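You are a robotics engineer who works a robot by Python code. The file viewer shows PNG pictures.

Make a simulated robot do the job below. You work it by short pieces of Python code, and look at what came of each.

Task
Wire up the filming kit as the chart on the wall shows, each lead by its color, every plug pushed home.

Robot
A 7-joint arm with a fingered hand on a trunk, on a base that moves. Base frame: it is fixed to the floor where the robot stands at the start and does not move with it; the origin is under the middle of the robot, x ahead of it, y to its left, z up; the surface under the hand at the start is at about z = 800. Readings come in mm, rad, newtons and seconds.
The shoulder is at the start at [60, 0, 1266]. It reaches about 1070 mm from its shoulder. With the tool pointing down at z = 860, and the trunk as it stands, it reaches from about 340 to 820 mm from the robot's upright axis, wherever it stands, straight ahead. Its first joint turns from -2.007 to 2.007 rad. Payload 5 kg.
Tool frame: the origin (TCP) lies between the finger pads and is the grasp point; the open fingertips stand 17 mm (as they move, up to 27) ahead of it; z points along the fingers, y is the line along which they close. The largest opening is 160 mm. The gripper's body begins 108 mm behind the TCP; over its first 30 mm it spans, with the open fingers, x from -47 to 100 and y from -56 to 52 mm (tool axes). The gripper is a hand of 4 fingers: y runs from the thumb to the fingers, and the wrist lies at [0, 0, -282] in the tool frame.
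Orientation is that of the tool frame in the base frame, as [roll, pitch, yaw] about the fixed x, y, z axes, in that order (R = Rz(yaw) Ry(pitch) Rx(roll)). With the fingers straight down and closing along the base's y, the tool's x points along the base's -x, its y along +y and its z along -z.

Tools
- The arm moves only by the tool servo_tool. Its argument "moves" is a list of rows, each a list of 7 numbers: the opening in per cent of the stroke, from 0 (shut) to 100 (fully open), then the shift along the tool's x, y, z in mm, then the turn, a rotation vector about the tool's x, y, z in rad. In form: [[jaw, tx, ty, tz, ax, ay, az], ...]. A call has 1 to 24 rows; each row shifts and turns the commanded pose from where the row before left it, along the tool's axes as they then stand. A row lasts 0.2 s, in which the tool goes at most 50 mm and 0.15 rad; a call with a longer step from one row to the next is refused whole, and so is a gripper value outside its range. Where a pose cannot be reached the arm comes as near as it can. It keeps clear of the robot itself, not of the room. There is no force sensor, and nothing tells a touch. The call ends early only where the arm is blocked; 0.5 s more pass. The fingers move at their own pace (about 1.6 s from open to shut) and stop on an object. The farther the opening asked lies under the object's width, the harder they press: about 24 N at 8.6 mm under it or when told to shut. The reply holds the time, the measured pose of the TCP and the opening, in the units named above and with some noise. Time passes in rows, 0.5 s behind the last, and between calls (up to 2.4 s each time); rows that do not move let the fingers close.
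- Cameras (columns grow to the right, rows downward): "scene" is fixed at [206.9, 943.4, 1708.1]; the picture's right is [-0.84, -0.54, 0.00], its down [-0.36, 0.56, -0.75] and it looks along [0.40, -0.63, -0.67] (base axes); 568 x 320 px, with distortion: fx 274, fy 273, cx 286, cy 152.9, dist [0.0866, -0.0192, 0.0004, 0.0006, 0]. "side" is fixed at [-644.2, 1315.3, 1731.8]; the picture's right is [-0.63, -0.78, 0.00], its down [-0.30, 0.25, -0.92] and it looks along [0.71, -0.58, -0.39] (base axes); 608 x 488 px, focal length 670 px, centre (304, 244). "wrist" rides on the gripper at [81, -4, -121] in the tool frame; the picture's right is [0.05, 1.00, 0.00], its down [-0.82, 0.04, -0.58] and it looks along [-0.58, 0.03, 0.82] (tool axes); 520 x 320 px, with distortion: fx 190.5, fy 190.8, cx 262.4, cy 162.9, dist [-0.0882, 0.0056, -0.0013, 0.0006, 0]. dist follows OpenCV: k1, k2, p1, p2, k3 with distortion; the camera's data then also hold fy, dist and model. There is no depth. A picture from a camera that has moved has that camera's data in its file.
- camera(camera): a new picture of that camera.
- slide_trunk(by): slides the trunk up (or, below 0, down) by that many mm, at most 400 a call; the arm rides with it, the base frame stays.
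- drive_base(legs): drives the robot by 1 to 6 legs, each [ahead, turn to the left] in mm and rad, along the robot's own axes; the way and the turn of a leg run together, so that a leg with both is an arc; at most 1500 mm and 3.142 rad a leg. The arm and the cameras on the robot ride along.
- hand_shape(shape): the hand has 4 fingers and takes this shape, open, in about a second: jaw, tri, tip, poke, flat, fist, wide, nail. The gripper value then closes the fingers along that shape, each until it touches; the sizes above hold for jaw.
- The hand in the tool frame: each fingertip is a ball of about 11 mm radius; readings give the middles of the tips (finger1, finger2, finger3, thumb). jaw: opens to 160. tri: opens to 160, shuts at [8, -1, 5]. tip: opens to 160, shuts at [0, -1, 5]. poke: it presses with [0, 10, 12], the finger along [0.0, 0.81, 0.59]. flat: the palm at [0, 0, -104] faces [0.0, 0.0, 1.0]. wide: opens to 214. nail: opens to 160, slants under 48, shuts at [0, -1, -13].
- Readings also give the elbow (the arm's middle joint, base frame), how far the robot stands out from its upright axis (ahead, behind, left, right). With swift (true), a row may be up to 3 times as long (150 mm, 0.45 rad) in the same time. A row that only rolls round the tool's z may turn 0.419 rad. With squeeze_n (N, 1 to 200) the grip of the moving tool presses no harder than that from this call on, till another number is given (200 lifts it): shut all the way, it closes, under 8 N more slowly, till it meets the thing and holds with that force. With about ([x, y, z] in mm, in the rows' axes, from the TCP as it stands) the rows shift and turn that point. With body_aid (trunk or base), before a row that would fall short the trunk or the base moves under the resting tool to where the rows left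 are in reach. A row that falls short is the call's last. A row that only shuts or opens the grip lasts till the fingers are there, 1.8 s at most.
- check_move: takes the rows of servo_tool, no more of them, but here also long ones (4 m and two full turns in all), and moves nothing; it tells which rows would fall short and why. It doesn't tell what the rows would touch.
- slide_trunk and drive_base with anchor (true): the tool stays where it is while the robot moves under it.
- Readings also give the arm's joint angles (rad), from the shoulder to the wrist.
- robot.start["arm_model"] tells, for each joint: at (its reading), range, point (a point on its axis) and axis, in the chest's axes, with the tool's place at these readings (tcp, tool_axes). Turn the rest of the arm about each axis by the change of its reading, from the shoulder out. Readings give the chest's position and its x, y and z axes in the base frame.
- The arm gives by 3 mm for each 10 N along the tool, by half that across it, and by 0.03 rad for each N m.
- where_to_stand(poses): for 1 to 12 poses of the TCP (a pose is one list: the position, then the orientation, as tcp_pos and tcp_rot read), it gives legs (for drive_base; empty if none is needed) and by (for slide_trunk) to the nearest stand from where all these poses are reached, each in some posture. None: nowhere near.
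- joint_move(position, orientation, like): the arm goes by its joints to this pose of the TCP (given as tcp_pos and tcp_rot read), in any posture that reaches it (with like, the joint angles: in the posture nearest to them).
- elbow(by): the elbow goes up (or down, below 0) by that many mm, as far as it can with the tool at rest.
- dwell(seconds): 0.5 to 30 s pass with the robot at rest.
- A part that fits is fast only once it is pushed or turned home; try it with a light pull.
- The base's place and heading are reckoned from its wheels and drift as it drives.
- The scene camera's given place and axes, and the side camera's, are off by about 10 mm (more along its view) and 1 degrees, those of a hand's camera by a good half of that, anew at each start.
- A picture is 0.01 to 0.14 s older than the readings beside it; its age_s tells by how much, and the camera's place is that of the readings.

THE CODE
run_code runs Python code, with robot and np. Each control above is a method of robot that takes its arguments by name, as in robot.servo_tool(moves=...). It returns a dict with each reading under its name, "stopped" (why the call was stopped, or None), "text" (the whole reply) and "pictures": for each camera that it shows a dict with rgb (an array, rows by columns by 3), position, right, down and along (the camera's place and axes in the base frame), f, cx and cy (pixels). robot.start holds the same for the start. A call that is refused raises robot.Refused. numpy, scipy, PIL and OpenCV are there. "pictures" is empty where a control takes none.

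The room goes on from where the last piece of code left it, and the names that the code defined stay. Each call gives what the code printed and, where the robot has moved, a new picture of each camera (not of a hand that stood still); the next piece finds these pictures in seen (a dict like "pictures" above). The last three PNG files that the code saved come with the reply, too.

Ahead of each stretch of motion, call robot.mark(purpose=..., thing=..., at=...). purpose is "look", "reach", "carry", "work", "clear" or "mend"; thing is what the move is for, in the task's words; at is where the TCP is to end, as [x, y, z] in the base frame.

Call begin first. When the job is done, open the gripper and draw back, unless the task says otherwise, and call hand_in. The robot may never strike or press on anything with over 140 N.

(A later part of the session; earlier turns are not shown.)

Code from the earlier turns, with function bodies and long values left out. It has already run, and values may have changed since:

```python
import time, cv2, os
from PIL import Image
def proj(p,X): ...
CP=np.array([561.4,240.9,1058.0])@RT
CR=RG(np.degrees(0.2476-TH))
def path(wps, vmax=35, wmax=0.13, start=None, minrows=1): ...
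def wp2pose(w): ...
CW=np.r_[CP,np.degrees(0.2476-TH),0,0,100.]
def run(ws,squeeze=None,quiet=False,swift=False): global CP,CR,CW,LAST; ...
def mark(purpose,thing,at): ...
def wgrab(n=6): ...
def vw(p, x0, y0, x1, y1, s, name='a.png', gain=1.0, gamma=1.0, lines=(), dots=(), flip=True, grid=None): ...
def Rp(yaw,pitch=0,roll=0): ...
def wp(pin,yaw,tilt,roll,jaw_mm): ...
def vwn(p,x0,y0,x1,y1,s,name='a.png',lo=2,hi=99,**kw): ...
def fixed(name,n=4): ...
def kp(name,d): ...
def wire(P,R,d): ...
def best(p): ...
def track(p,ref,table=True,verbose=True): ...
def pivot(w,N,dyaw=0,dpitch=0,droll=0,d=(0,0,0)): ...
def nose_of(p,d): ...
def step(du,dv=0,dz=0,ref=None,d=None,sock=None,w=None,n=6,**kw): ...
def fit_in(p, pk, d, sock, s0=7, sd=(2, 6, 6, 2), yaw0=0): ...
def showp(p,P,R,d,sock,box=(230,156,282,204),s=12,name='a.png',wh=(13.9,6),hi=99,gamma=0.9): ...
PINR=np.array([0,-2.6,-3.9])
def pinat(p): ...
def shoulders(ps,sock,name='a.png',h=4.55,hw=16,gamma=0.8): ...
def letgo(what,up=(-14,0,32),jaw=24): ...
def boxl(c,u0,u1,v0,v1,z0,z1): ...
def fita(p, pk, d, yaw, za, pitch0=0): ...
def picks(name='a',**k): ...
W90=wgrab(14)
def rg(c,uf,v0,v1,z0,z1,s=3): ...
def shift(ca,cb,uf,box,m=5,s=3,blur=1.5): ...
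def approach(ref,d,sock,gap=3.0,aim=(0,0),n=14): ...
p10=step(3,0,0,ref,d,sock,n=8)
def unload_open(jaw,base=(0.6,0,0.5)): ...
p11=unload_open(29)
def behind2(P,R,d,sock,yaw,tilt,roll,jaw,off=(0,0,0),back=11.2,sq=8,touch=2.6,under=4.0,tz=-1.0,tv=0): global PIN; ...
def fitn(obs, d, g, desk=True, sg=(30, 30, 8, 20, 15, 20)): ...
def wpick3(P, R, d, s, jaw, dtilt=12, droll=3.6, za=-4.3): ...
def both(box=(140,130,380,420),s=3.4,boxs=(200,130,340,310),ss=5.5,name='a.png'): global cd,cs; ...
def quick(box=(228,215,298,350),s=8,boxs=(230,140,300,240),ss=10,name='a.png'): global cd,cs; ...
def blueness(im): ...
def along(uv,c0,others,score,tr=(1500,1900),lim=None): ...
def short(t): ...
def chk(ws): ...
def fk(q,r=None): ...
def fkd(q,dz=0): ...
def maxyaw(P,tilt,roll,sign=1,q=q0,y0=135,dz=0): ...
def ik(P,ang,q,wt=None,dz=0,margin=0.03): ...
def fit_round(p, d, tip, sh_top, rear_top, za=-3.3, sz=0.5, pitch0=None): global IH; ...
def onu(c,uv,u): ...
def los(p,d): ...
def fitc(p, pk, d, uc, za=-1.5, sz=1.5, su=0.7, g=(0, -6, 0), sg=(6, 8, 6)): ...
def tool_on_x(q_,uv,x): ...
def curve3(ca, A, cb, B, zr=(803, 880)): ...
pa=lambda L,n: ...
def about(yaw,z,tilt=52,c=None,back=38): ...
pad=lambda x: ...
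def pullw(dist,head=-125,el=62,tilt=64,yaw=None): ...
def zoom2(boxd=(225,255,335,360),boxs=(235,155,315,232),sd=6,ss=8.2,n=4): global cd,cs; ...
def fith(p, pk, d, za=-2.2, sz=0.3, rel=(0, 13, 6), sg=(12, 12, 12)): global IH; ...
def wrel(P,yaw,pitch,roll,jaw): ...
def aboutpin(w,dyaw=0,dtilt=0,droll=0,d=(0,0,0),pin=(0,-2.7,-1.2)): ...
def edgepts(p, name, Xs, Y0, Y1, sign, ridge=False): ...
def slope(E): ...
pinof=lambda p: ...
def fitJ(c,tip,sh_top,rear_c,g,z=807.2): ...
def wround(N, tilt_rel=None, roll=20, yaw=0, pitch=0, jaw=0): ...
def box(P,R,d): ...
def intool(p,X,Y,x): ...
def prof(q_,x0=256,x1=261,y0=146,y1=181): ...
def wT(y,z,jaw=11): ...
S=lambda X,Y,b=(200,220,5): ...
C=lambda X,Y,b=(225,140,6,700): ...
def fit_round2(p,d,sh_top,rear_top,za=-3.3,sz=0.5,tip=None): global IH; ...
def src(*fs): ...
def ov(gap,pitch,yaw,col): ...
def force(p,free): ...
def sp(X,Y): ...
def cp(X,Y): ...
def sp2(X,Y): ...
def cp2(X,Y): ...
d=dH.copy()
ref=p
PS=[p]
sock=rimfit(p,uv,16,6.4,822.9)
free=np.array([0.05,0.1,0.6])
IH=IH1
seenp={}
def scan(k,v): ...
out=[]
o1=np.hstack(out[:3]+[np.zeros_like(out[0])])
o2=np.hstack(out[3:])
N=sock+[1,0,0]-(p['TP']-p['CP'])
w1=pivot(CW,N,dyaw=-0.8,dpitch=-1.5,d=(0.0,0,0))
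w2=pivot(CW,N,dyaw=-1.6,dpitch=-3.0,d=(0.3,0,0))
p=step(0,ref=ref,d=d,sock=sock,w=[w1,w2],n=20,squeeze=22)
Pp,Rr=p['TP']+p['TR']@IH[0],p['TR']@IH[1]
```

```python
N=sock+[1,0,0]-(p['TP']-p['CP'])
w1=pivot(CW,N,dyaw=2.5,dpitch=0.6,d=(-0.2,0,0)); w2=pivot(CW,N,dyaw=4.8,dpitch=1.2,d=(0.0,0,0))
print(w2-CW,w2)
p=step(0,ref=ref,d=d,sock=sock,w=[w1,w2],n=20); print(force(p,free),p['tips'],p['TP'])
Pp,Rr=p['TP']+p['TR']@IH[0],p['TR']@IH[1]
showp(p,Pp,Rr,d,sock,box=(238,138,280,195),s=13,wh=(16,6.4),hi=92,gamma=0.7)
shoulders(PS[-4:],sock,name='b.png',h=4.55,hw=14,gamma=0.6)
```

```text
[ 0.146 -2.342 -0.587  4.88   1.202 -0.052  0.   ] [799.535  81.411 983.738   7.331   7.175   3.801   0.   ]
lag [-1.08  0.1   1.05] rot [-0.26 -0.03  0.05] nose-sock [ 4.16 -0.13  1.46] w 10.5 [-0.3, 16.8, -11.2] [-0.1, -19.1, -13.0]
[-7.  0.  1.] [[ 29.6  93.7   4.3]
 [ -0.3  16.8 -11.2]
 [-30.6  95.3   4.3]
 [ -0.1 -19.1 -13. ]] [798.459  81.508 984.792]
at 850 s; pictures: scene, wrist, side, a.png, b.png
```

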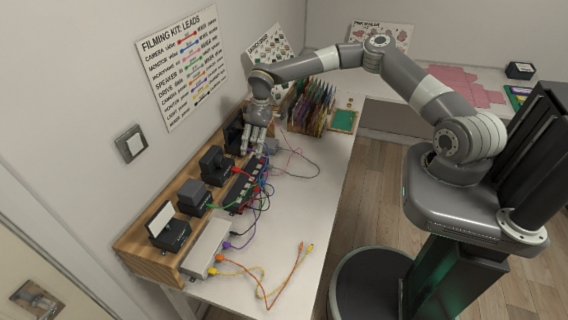

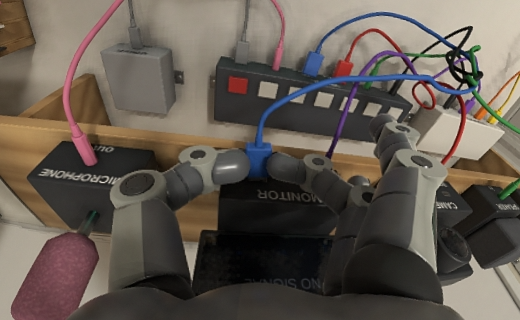

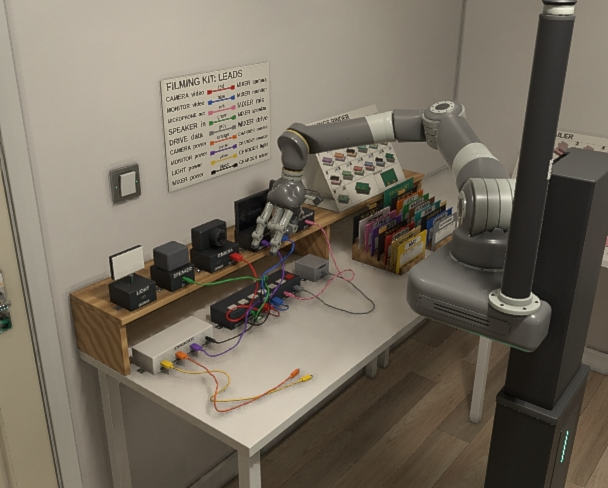

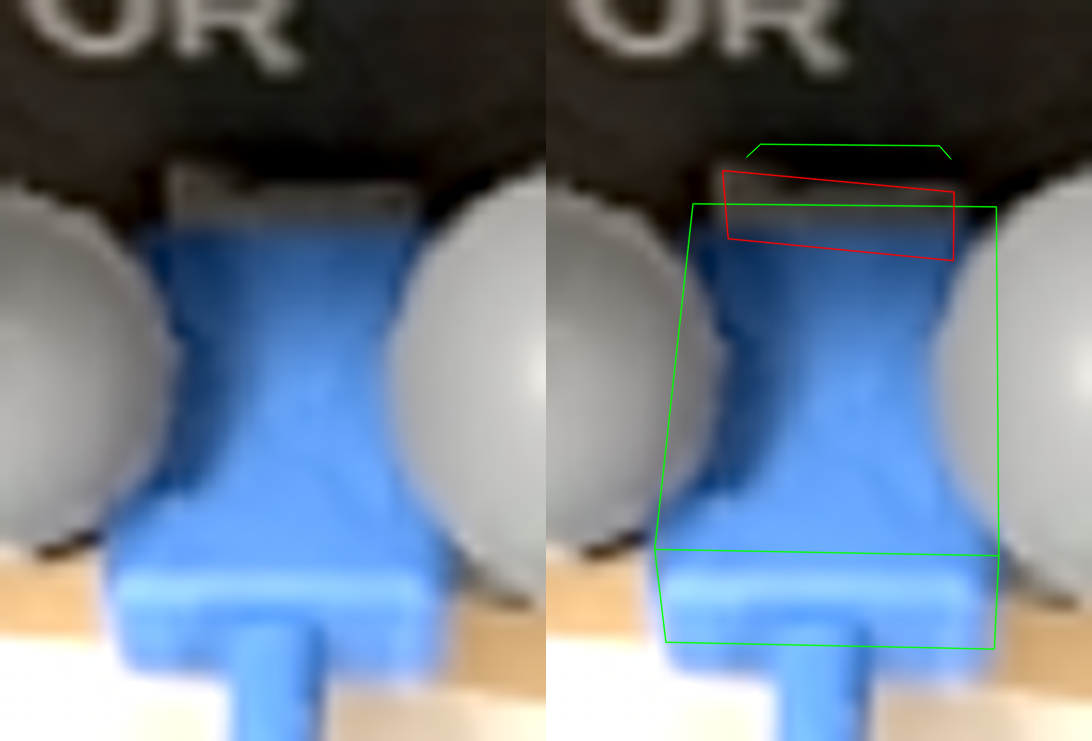

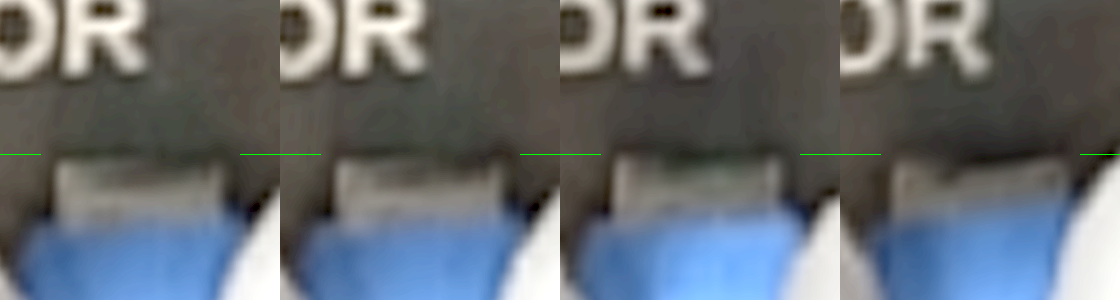

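```python
p=wgrab(30); track(p,ref); PS.append(p); c=best(p)
vwn(p,238,136,280,190,18,'a.png',gamma=0.6,hi=92);
out=[]
for q_ in (PS[1],PS[2],PS[4],PS[7],PS[9],p):
    g=q_['img'][168:190,242:276].mean(2)[::-1,::-1]; out.append(cv2.resize(np.clip((g-15)/(110-15),0,1)*255,None,fx=14,fy=14,interpolation=cv2.INTER_NEAREST))
Image.fromarray(np.vstack([np.hstack(out[:3]),np.hstack(out[3:])]).astype(np.uint8)).save('b.png')
cd=fixed('side',12); q=proj(cd,sock+[-15,40,0]); vw(cd,q[0]-25,q[1]-25,q[0]+30,q[1]+18,16,'c.png',flip=False,gamma=0.6);
```

```text
track [-0.98 -0.    1.07] [-0.24 -0.01  0.06] sd [0.06 0.06 0.06] n 39 6 res 0.1
at 850 s; pictures: a.png, b.png, c.png
```

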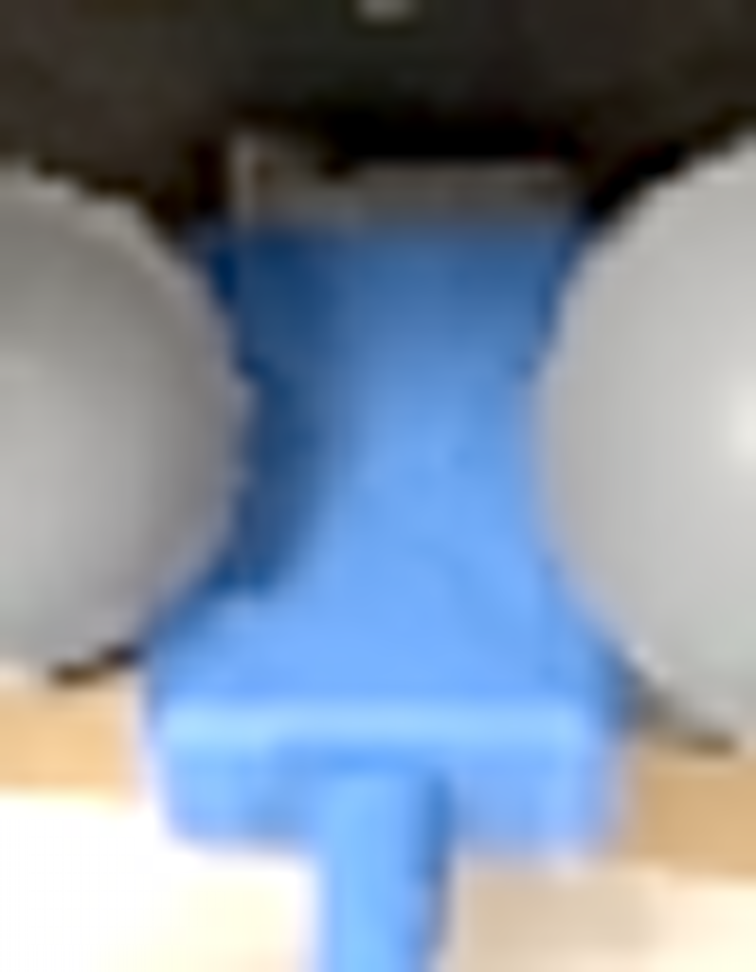

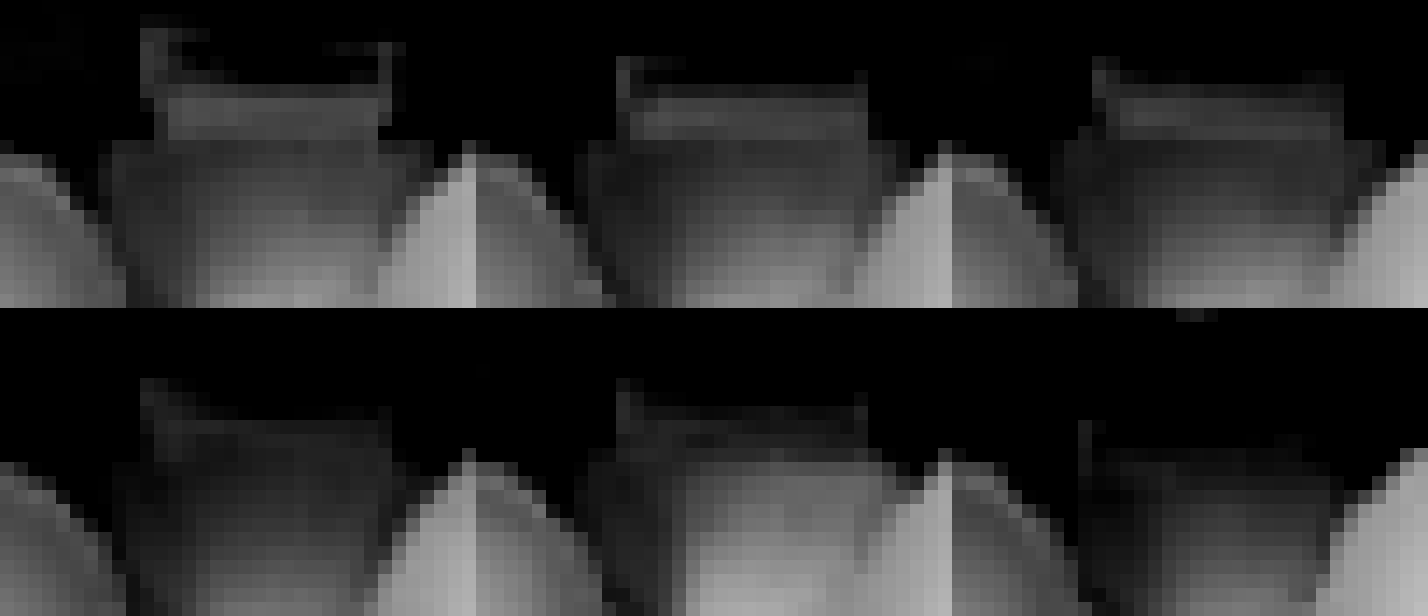

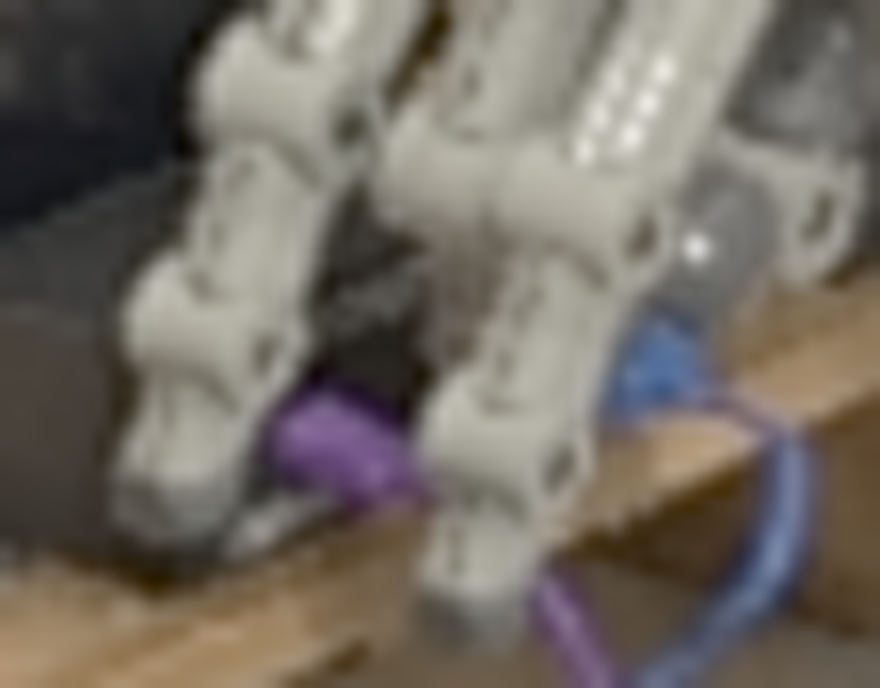

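```python
pkg=picks('a',flt=(195,222),rlt=(143,708),rrt=(628,714),rlb=(165,845),rrb=(615,858))
Pi,Ri=fit_in(p,pkg,d,sock,s0=7,sd=(3,6,8,3),yaw0=7)
y=fith(p,pkg,d,za=-1.5,sz=0.4,rel=(0,6,3),sg=(2,8,3)); print(nose_of(p,d)-sock)
p=step(2.0,0.1,-0.3,ref=ref,d=d,sock=sock,n=20); print(force(p,free),p['tips'],p['TP'])
Pp,Rr=p['TP']+p['TR']@IH[0],p['TR']@IH[1]
showp(p,Pp,Rr,d,sock,box=(238,136,280,193),s=13,wh=(16,6.4),hi=85,gamma=0.6)
shoulders(PS[-4:],sock,name='b.png',h=4.55,hw=14,gamma=0.6)
```

```text
gap 6.8 yaw 8.4 pitch 0.2 roll 1.6 [-0.21  0.2  -0.03] cost 5.1 rear [787.7  78.2 985.8]
shoulder [-17.64  -1.43   0.35] nose [-26.88  -1.33   1.41] hand ang [-0.6  6.6  2.5] cost 3.7 fat -0.07 [-0.3 -1.  -0.6 -0.4  0.4 -1.1  0.9  0.9 -0.4  1.5]
[ 2.13  -0.179  0.926]
lag [-2.69 -0.15  1.21] rot [-0.29 -0.    0.07] nose-sock [ 2.42 -0.22  0.76] w 9.8 [0.2, 16.6, -11.0] [-0.1, -19.1, -13.0]
[-18.  -1.   1.] [[ 29.6  93.7   4.3]
 [  0.2  16.6 -11. ]
 [-30.6  95.3   4.3]
 [ -0.1 -19.1 -13. ]] [798.847  81.36  984.649]
at 850 s; pictures: scene, wrist, side, a.png, b.png
```

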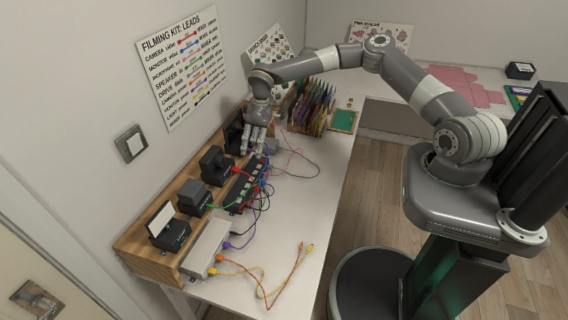

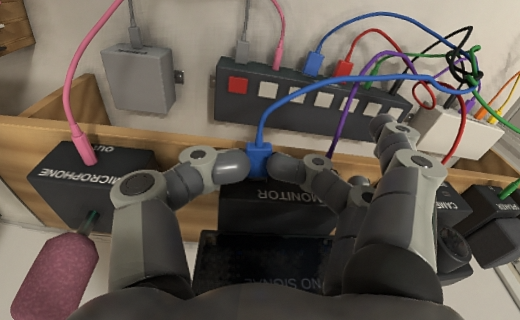

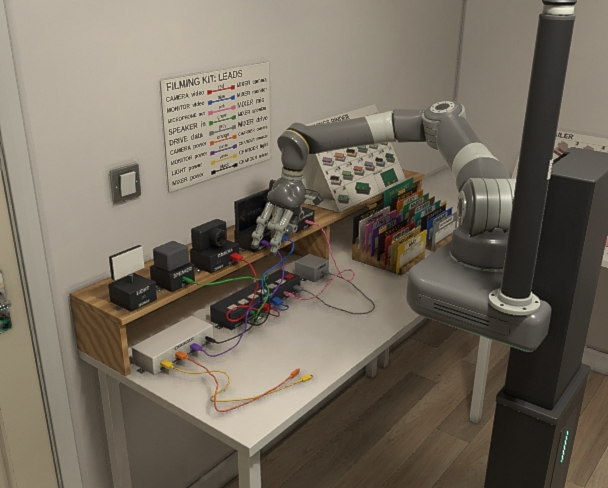

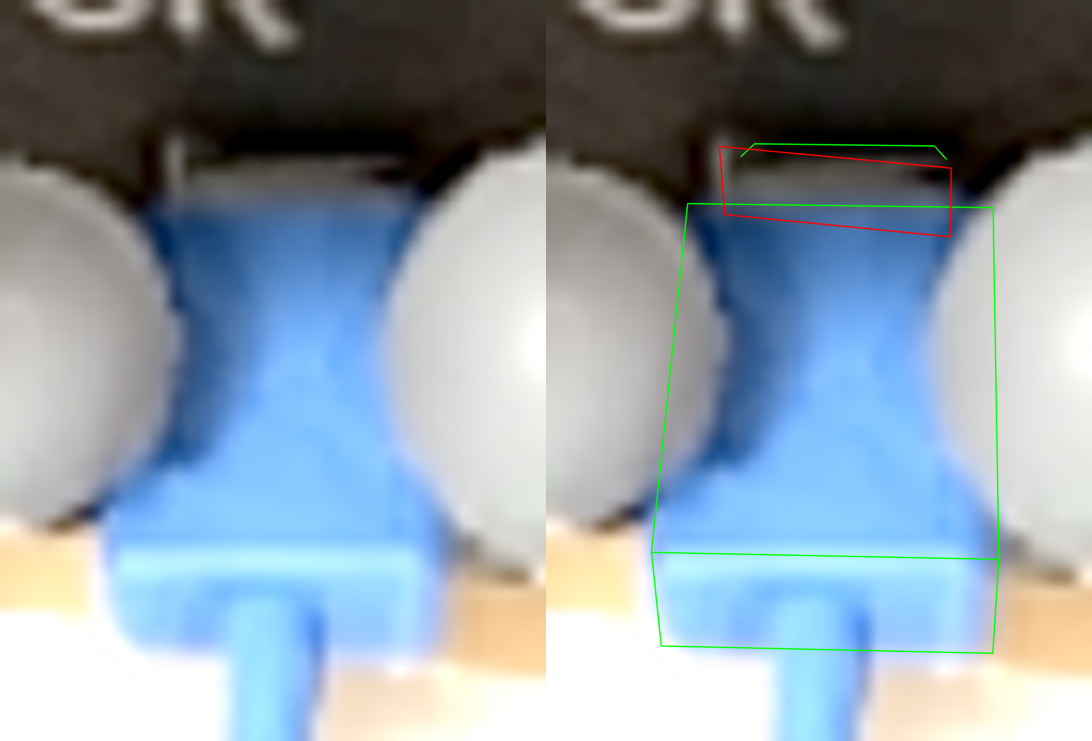

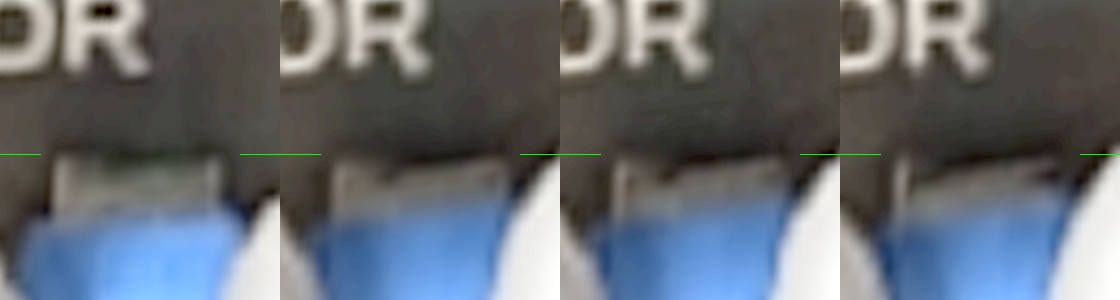

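```python
rows=[]
for k,v in list(globals().items()):
    if isinstance(v,dict) and 'CW' in v and 'tips' in v and 0<v['CW'][6]<9:
        rows.append((round(v['CW'][6],1),k,v['tips'].ravel()))
for r_ in sorted(rows,key=lambda t:t[0]): print(*r_)
```

```text
2.5 W19 [ 29.8 100.    2.1   0.   13.2 -11.  -30.3 100.1   2.3  -0.1 -18.9 -14.4]
2.5 W20 [ 29.7 108.9  -3.2   0.   13.2 -11.  -29.7 109.6  -2.4  -0.1 -18.9 -14.4]
2.5 W20b [ 29.7 108.9  -3.2   0.   13.2 -11.  -29.7 109.6  -2.4  -0.1 -18.9 -14.4]
2.5 c20 [ 29.7 108.9  -3.2   0.   13.2 -11.  -29.7 109.6  -2.4  -0.1 -18.9 -14.4]
2.5 W21 [ 30.3 119.4  -9.9   0.   13.2 -11.  -29.4 118.9  -9.2   0.7 -18.5 -13.6]
2.5 c21 [ 30.3 119.4  -9.9   0.   13.2 -11.  -29.4 118.9  -9.2   0.7 -18.5 -13.6]
2.5 W22 [ 30.3 119.4  -9.9   0.   13.2 -11.  -30.6 119.3 -10.7   0.7 -18.5 -13.6]
2.5 c22 [ 30.3 119.4  -9.9   0.   13.2 -11.  -30.6 119.3 -10.7   0.7 -18.5 -13.6]
2.5 W23 [ 30.3 119.4  -9.9   0.   13.2 -11.  -30.6 119.3 -10.7   0.7 -18.5 -13.6]
2.5 c23 [ 30.3 119.4  -9.9   0.   13.2 -11.  -30.6 119.3 -10.7   0.7 -18.5 -13.6]
2.8 K5 [ 30.7  94.4   4.1  -0.6  13.9 -10.9 -30.1  93.9   4.4   0.3 -19.2 -13.7]
4.1 K4 [ 30.5 114.1  -6.   -0.4  13.6 -12.2 -30.  115.4  -6.1   0.5 -19.6 -13.8]
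7.5 c9 [ 29.7 125.4 -15.4  -0.5  15.8 -11.4 -30.4 125.1 -14.4   0.4 -19.1 -13.7]
7.5 p8 [ 29.9 120.   -9.6   0.3  14.  -13.1 -30.8 123.2 -13.5   0.4 -18.5 -15.1]
7.5 p9 [ 29.7 125.4 -15.4  -0.5  15.8 -11.4 -30.4 125.1 -14.4   0.4 -19.1 -13.7]
8.1 G2 [ 29.7 125.4 -15.4   0.3  17.2 -11.4 -30.4 125.1 -14.4   0.4 -20.  -13.7]
8.1 G3 [ 29.4 124.5 -14.5  -0.2  16.  -11.7 -30.1 124.6 -15.1  -0.4 -17.6 -14.8]
at 850 s; pictures: none, as the robot has not moved
```

```python
w0=CW+[-1.7,0,0,0,0,0,0]; w0[6]=2.0
N=sock+[1.5,0,0]-np.array([-0.9,0,1.0])
ws=[w0]+[pivot(w0,N,dyaw=-a) for a in (0.3,0.7,1.2,1.8,2.4)]
p=step(0,ref=ref,d=d,sock=sock,w=ws,n=20,squeeze=24); print(force(p,free),p['tips'],p['TP'])
Pp,Rr=p['TP']+p['TR']@IH[0],p['TR']@IH[1]
showp(p,Pp,Rr,d,sock,box=(238,136,280,193),s=13,wh=(16,6.4),hi=85,gamma=0.6)
shoulders(PS[-4:],sock,name='b.png',h=4.55,hw=14,gamma=0.6)
```

```text
lag [-1.08 -0.43  1.13] rot [-0.32 -0.54  1.27] nose-sock [2.28 0.01 0.94] w 9.4 [0.2, 16.6, -11.0] [-0.1, -19.1, -13.0]
[-7. -3.  1.] [[ 29.6  93.7   4.3]
 [  0.2  16.6 -11. ]
 [-30.6  95.3   4.3]
 [ -0.1 -19.1 -13. ]] [798.69   82.159 984.572]
at 851 s; pictures: scene, wrist, side, a.png, b.png
```

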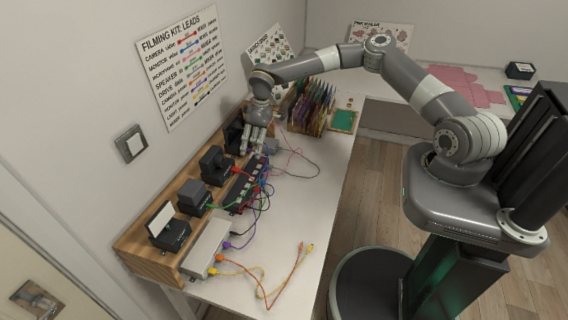

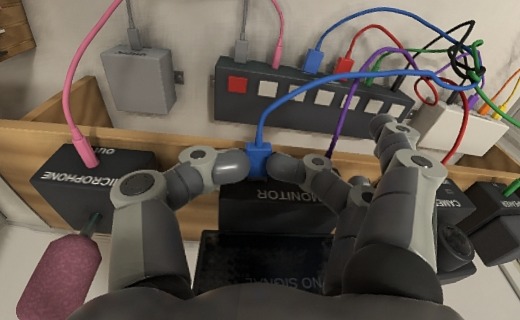

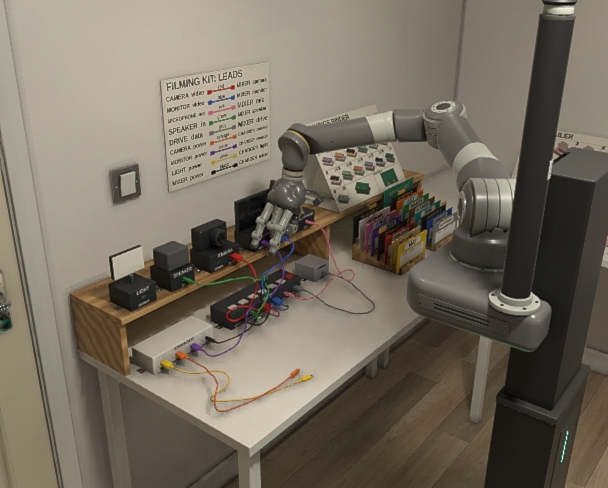

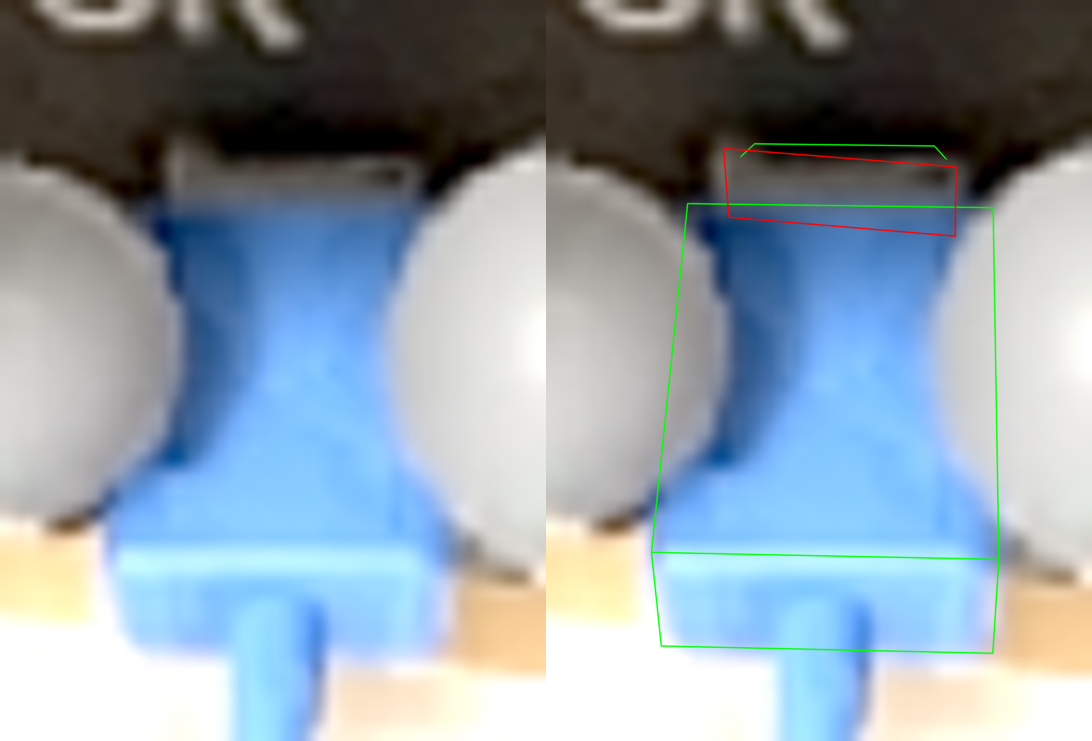

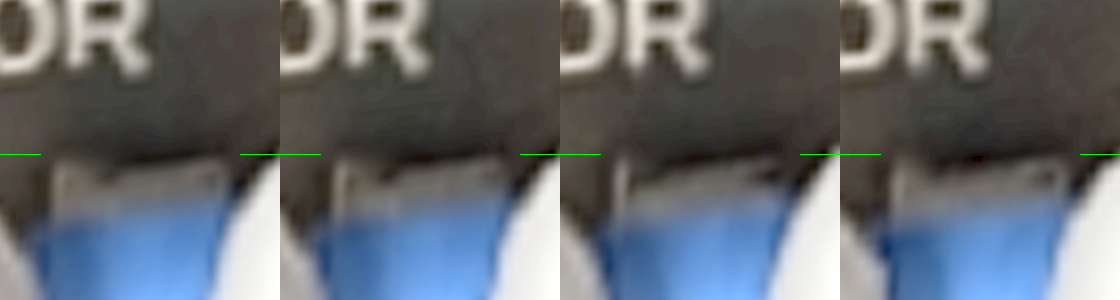

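```python
w0=pivot(CW,N,dyaw=1.2); w0[6]=5.3
p=step(0,ref=ref,d=d,sock=sock,w=[w0,w0,w0,w0,w0],n=20); print(force(p,free),p['tips'],p['TP'])
Pp,Rr=p['TP']+p['TR']@IH[0],p['TR']@IH[1]
showp(p,Pp,Rr,d,sock,box=(238,136,280,193),s=13,wh=(16,6.4),hi=85,gamma=0.6)
shoulders(PS[-4:],sock,name='b.png',h=4.55,hw=14,gamma=0.6)
```

```text
lag [-1.04  0.02  1.26] rot [-0.29 -0.35  0.5 ] nose-sock [2.34 0.13 0.98] w 10.4 [0.2, 16.6, -11.0] [-0.1, -19.1, -13.0]
[-7. -0.  2.] [[ 30.3  99.4   3.3]
 [  0.2  16.6 -11. ]
 [-29.7  98.2   2. ]
 [ -0.1 -19.1 -13. ]] [798.753  82.07  984.699]
at 853 s; pictures: scene, wrist, side, a.png, b.png
```

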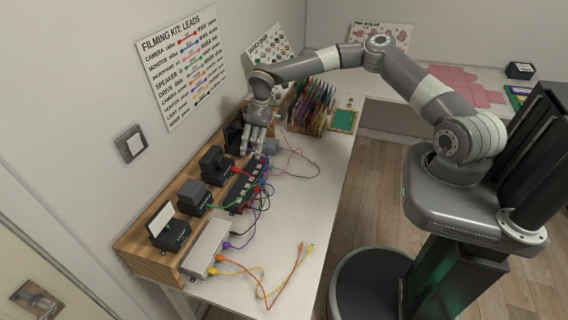

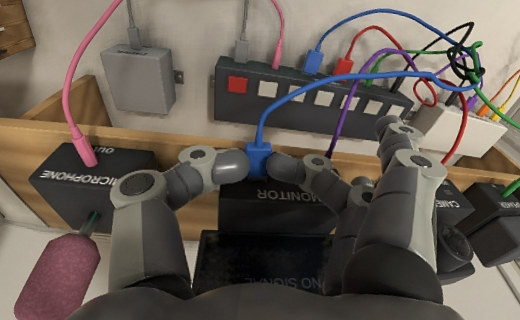

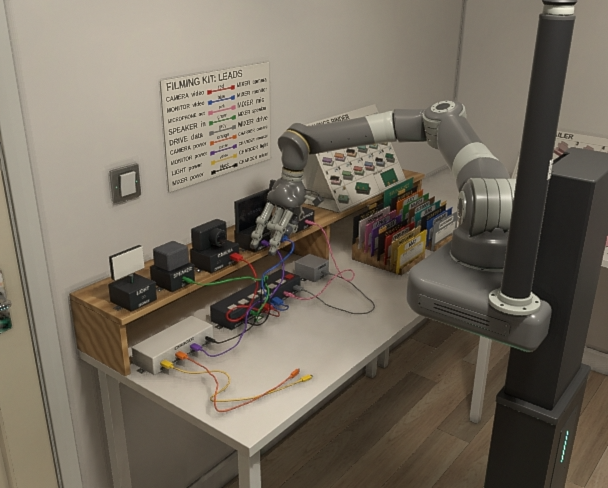

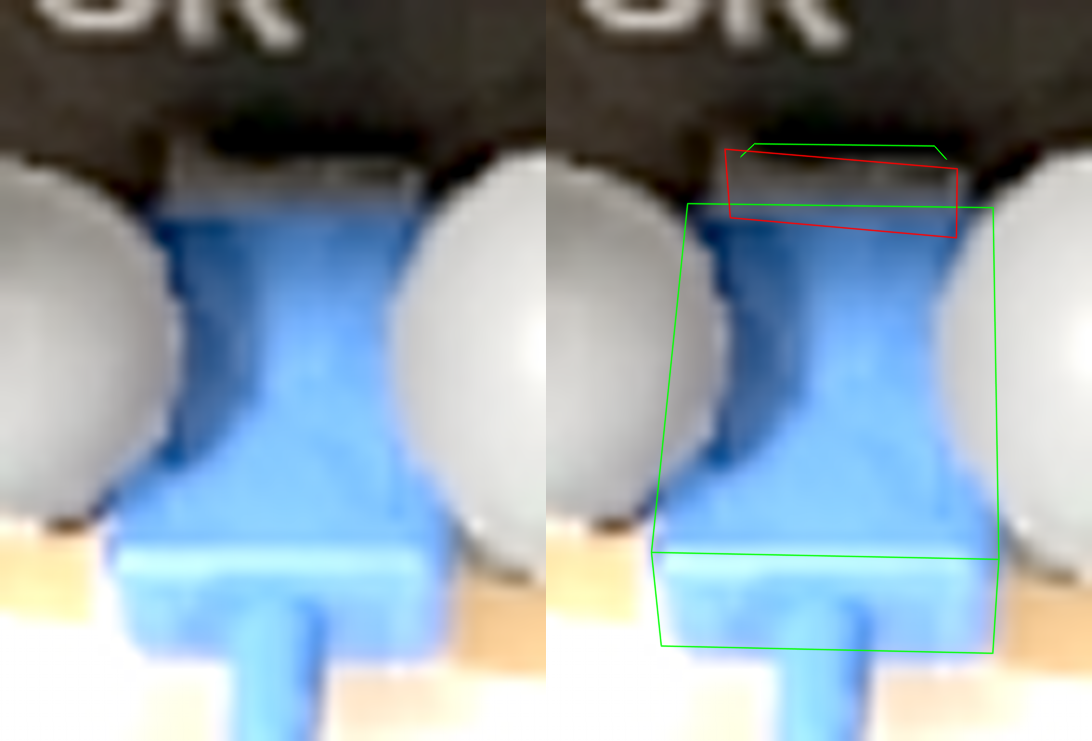

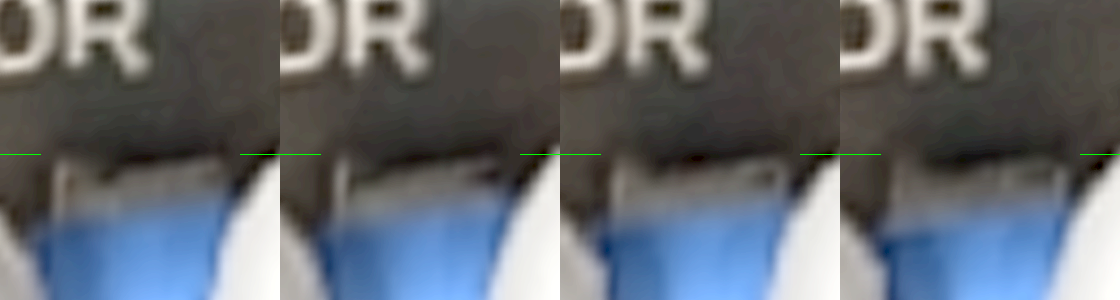

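```python
LAST=robot.dwell(seconds=2.0); print(LAST['fingertips'],LAST['gripper_width'])
p=wgrab(12); track(p,ref); PS.append(p); print(force(p,free))
Pp,Rr=p['TP']+p['TR']@IH[0],p['TR']@IH[1]
showp(p,Pp,Rr,d,sock,box=(238,136,280,193),s=10,wh=(16,6.4),hi=85,gamma=0.6)
```

```text
[[30.2, 124.9, -14.4], [-0.4, 14.8, -12.1], [-29.6, 125.5, -15.1], [-0.1, -17.0, -12.8]] 8.2
track [0.86 0.44 1.3 ] [-0.21 -0.31  0.07] sd [0.07 0.07 0.06] n 34 6 res 0.08
[6. 2. 3.]
at 855 s; pictures: scene, wrist, side, a.png
```

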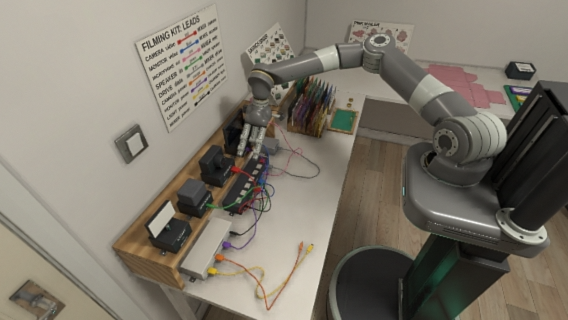

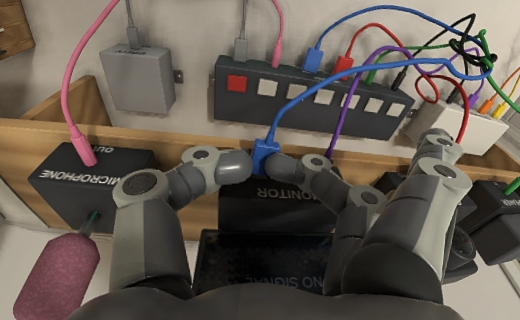

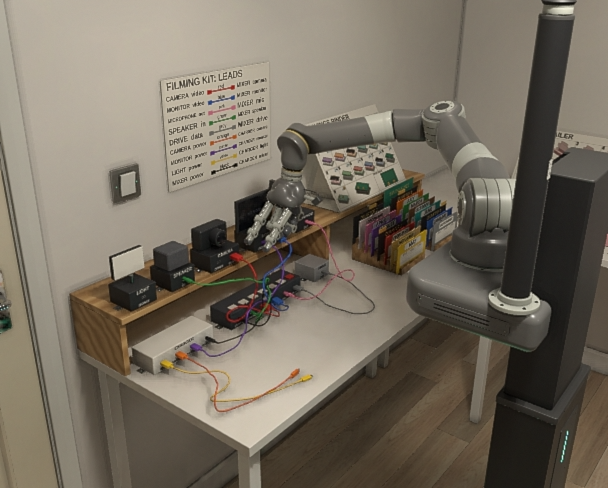

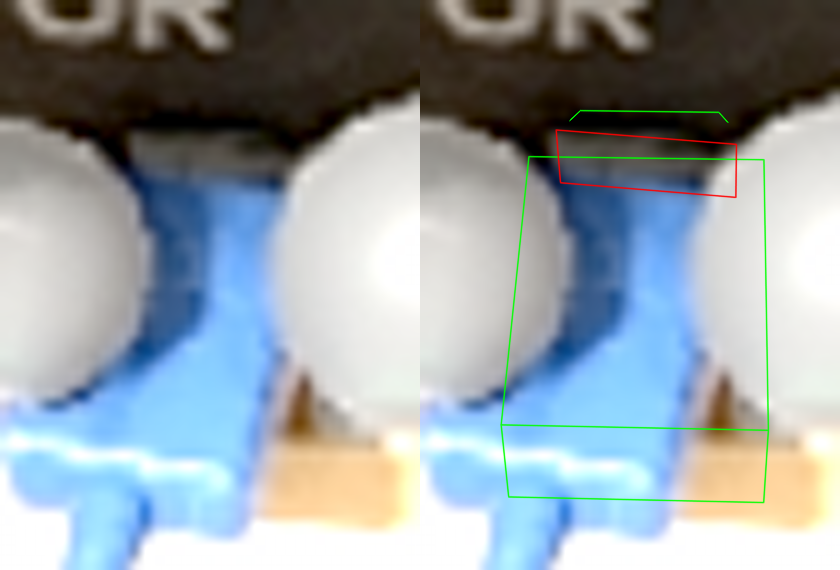

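```python
p=wgrab(24); track(p,ref); PS.append(p); c=best(p); print(p['tips'],p['TP'],CW)
vwn(p,238,124,292,190,15,'a.png',gamma=0.6,hi=95);
cd=fixed('side',12); q=proj(cd,sock+[-15,20,0]); vw(cd,q[0]-20,q[1]-22,q[0]+30,q[1]+25,17,'b.png',flip=False,gamma=0.6);
cs=fixed('scene',12); q=proj(cs,sock+[-15,20,0]); vw(cs,q[0]-15,q[1]-15,q[0]+20,q[1]+20,22,'c.png',flip=False,gamma=0.6);
```

```text
track [0.86 0.43 1.3 ] [-0.21 -0.31  0.07] sd [0.07 0.07 0.06] n 34 6 res 0.08
[[ 30.2 124.9 -14.4]
 [ -0.4  14.8 -12.1]
 [-29.6 125.5 -15.1]
 [ -0.1 -17.  -12.8]] [800.658  82.487 984.739] [799.797  82.052 983.438   6.131   7.175   3.801   5.3  ]
at 855 s; pictures: a.png, b.png, c.png
```

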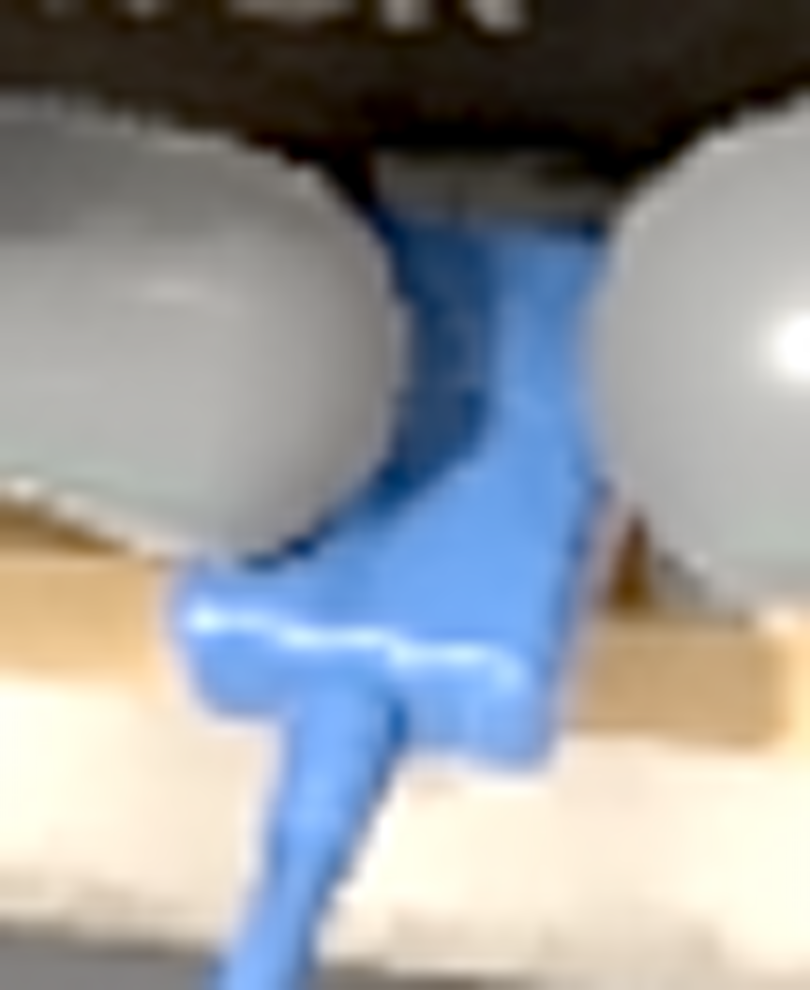

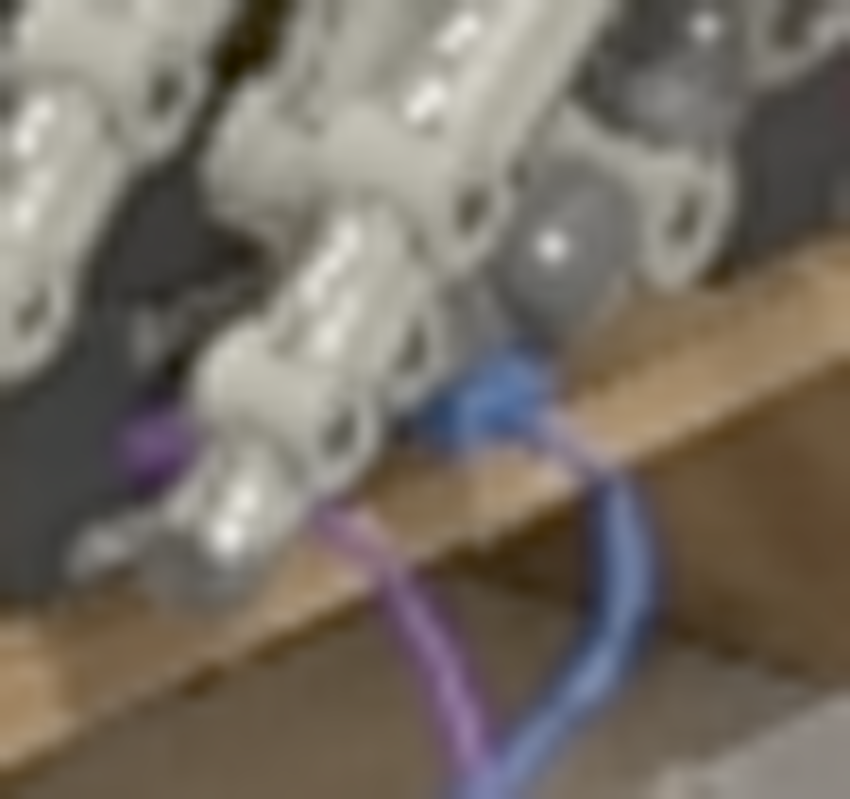

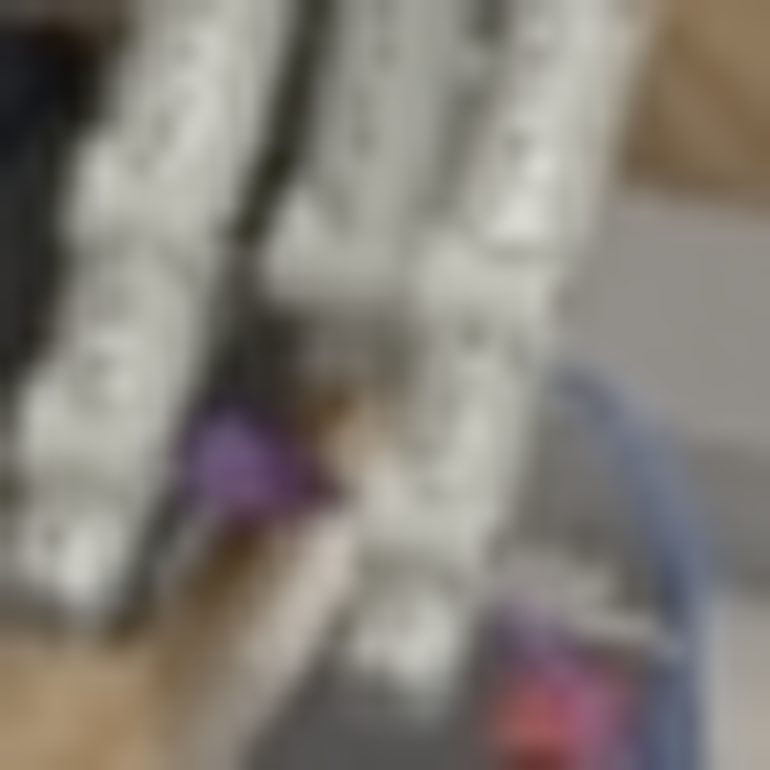

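```python
pkh=picks('a',fct=(500,228),rlt=(165,608),rrt=(548,668),rlb=(195,706),rrb=(545,772))
Pi,Ri=fit_in(p,pkh,d,sock,s0=7,sd=(3,10,15,8),yaw0=-3)
showp(p,Pi,Ri,d,sock,box=(238,124,292,190),s=11,wh=(16,6.4),hi=92,gamma=0.6)
for nm,X in (('rear',Pi-Ri[:,0]*d[0]),('boot end',Pi-Ri[:,0]*(d[0]+9))): print(nm,X.round(1),'tool',(p['TR'].T@(X-p['TP'])).round(1))
for k in ('rlt','rrt','flt','frt'): print(k,(p['TR'].T@(Pi+Ri@kp(k,d)-p['TP'])).round(1))
q=proj(cd,sock+[-15,20,0]); vw(cd,q[0]-20,q[1]-22,q[0]+30,q[1]+25,17,'b.png',flip=False,gamma=0.6,lines=[(proj(cd,l),(0,255,0)) for l in wire(Pi,Ri,d)]);
```

```text
gap 6.6 yaw -5.3 pitch 2.8 roll -0.4 [-0.33 -0.07 -0.25] cost 3.8 rear [787.7  86.6 983.9]
rear [787.7  86.6 983.9] tool [12.5  5.4 -0.5]
boot end [778.7  87.4 983.5] tool [21.3  7.2 -1.1]
rlt [10.2 15.5 -4. ]
rrt [14.  -4.  -5.9]
flt [-18.3   9.8  -2.1]
frt [-14.5  -9.7  -4. ]
at 855 s; pictures: a.png, b.png
```

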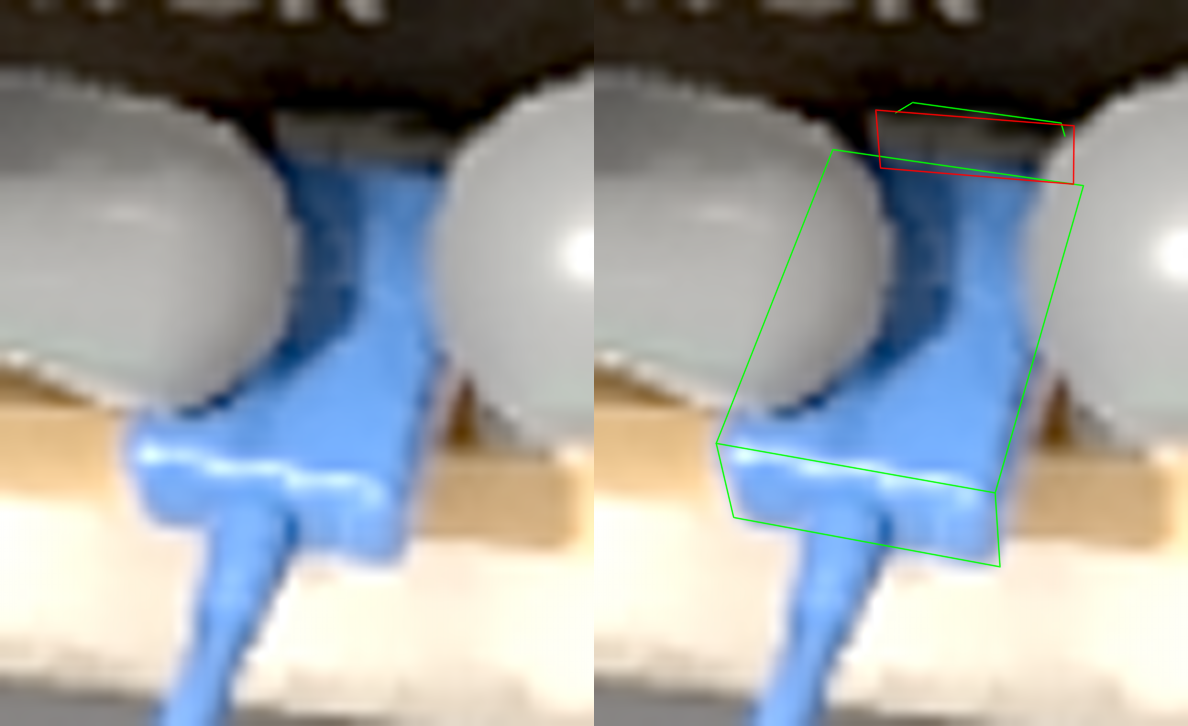

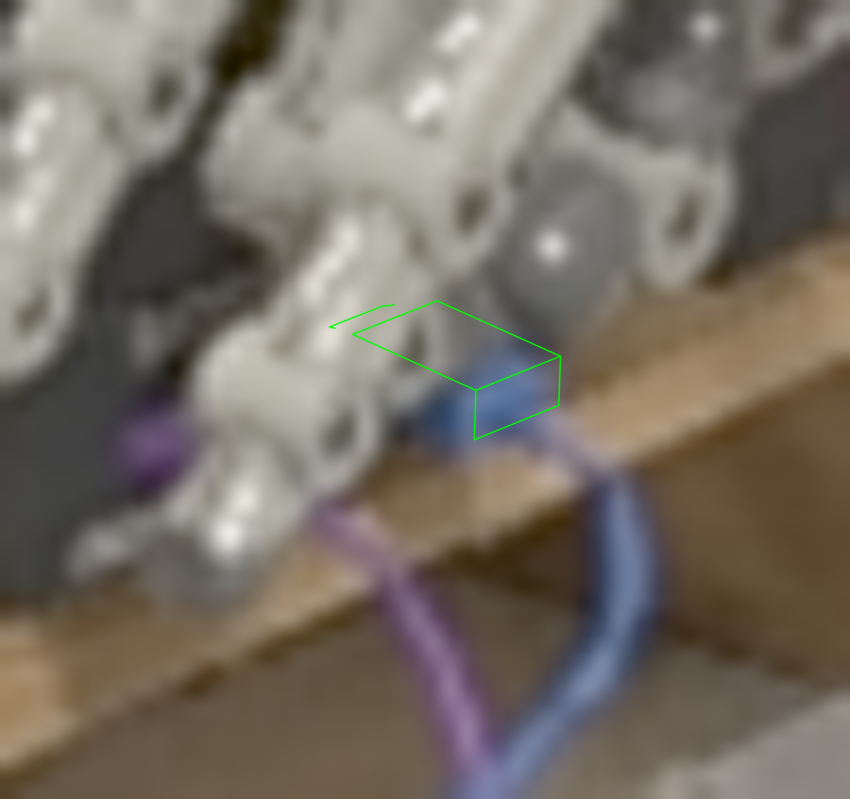

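```python
PIN=PINR.copy(); free=np.array([0.2,0.2,1.0])
Ri2=Rp(-5.3,5); rear=np.array([788.5,86.6,982.8]); ax=Ri2[:,0]
n0=rear-ax*12.0-[0,0,3.0]
wa=CW+[-1.0,0.5,3.5,0,0,0.5,0]
wb=wp([790,86,992.5]-free,3,12,6.5,12)
wc=wp(n0+[0,0,10.5]-free,0,18,9,13)
ws=path([wa,wb,wc],vmax=7,wmax=0.08); print(len(ws),(CP+CR@PIN).round(1),[ (wp2pose(w)[0]+wp2pose(w)[1]@PIN).round(1) for w in ws])
mark('mend','blue plug',wp(n0-free,0,19,9.5,0))
run(ws,squeeze=200,quiet=True)
p=wgrab(16); track(p,ref); PS.append(p); c=best(p); uv=proj(c,sock); print(uv,p['tips'])
vwn(p,uv[0]-24,uv[1]-62,uv[0]+30,uv[1]+6,14,'a.png',gamma=0.6,hi=95);
```

```text
5 [799.6  79.2 987.1] [array([798.8,  79.5, 990.4]), array([793.4,  83.9, 991.4]), array([786.7,  86.5, 991.2]), array([779.8,  87.4, 989.5]), array([776.4,  87.5, 988.3])]
track [0.9  0.27 2.04] [ 0.02  0.27 -0.09] sd [0.08 0.07 0.07] n 34 8 res 0.13
[250.266 183.642] [[ 30.2 124.9 -14.4]
 [ -0.5  15.3 -10.7]
 [-29.6 125.5 -15.1]
 [ -0.1 -19.2 -13.7]]
at 856 s; pictures: scene, wrist, side, a.png
```

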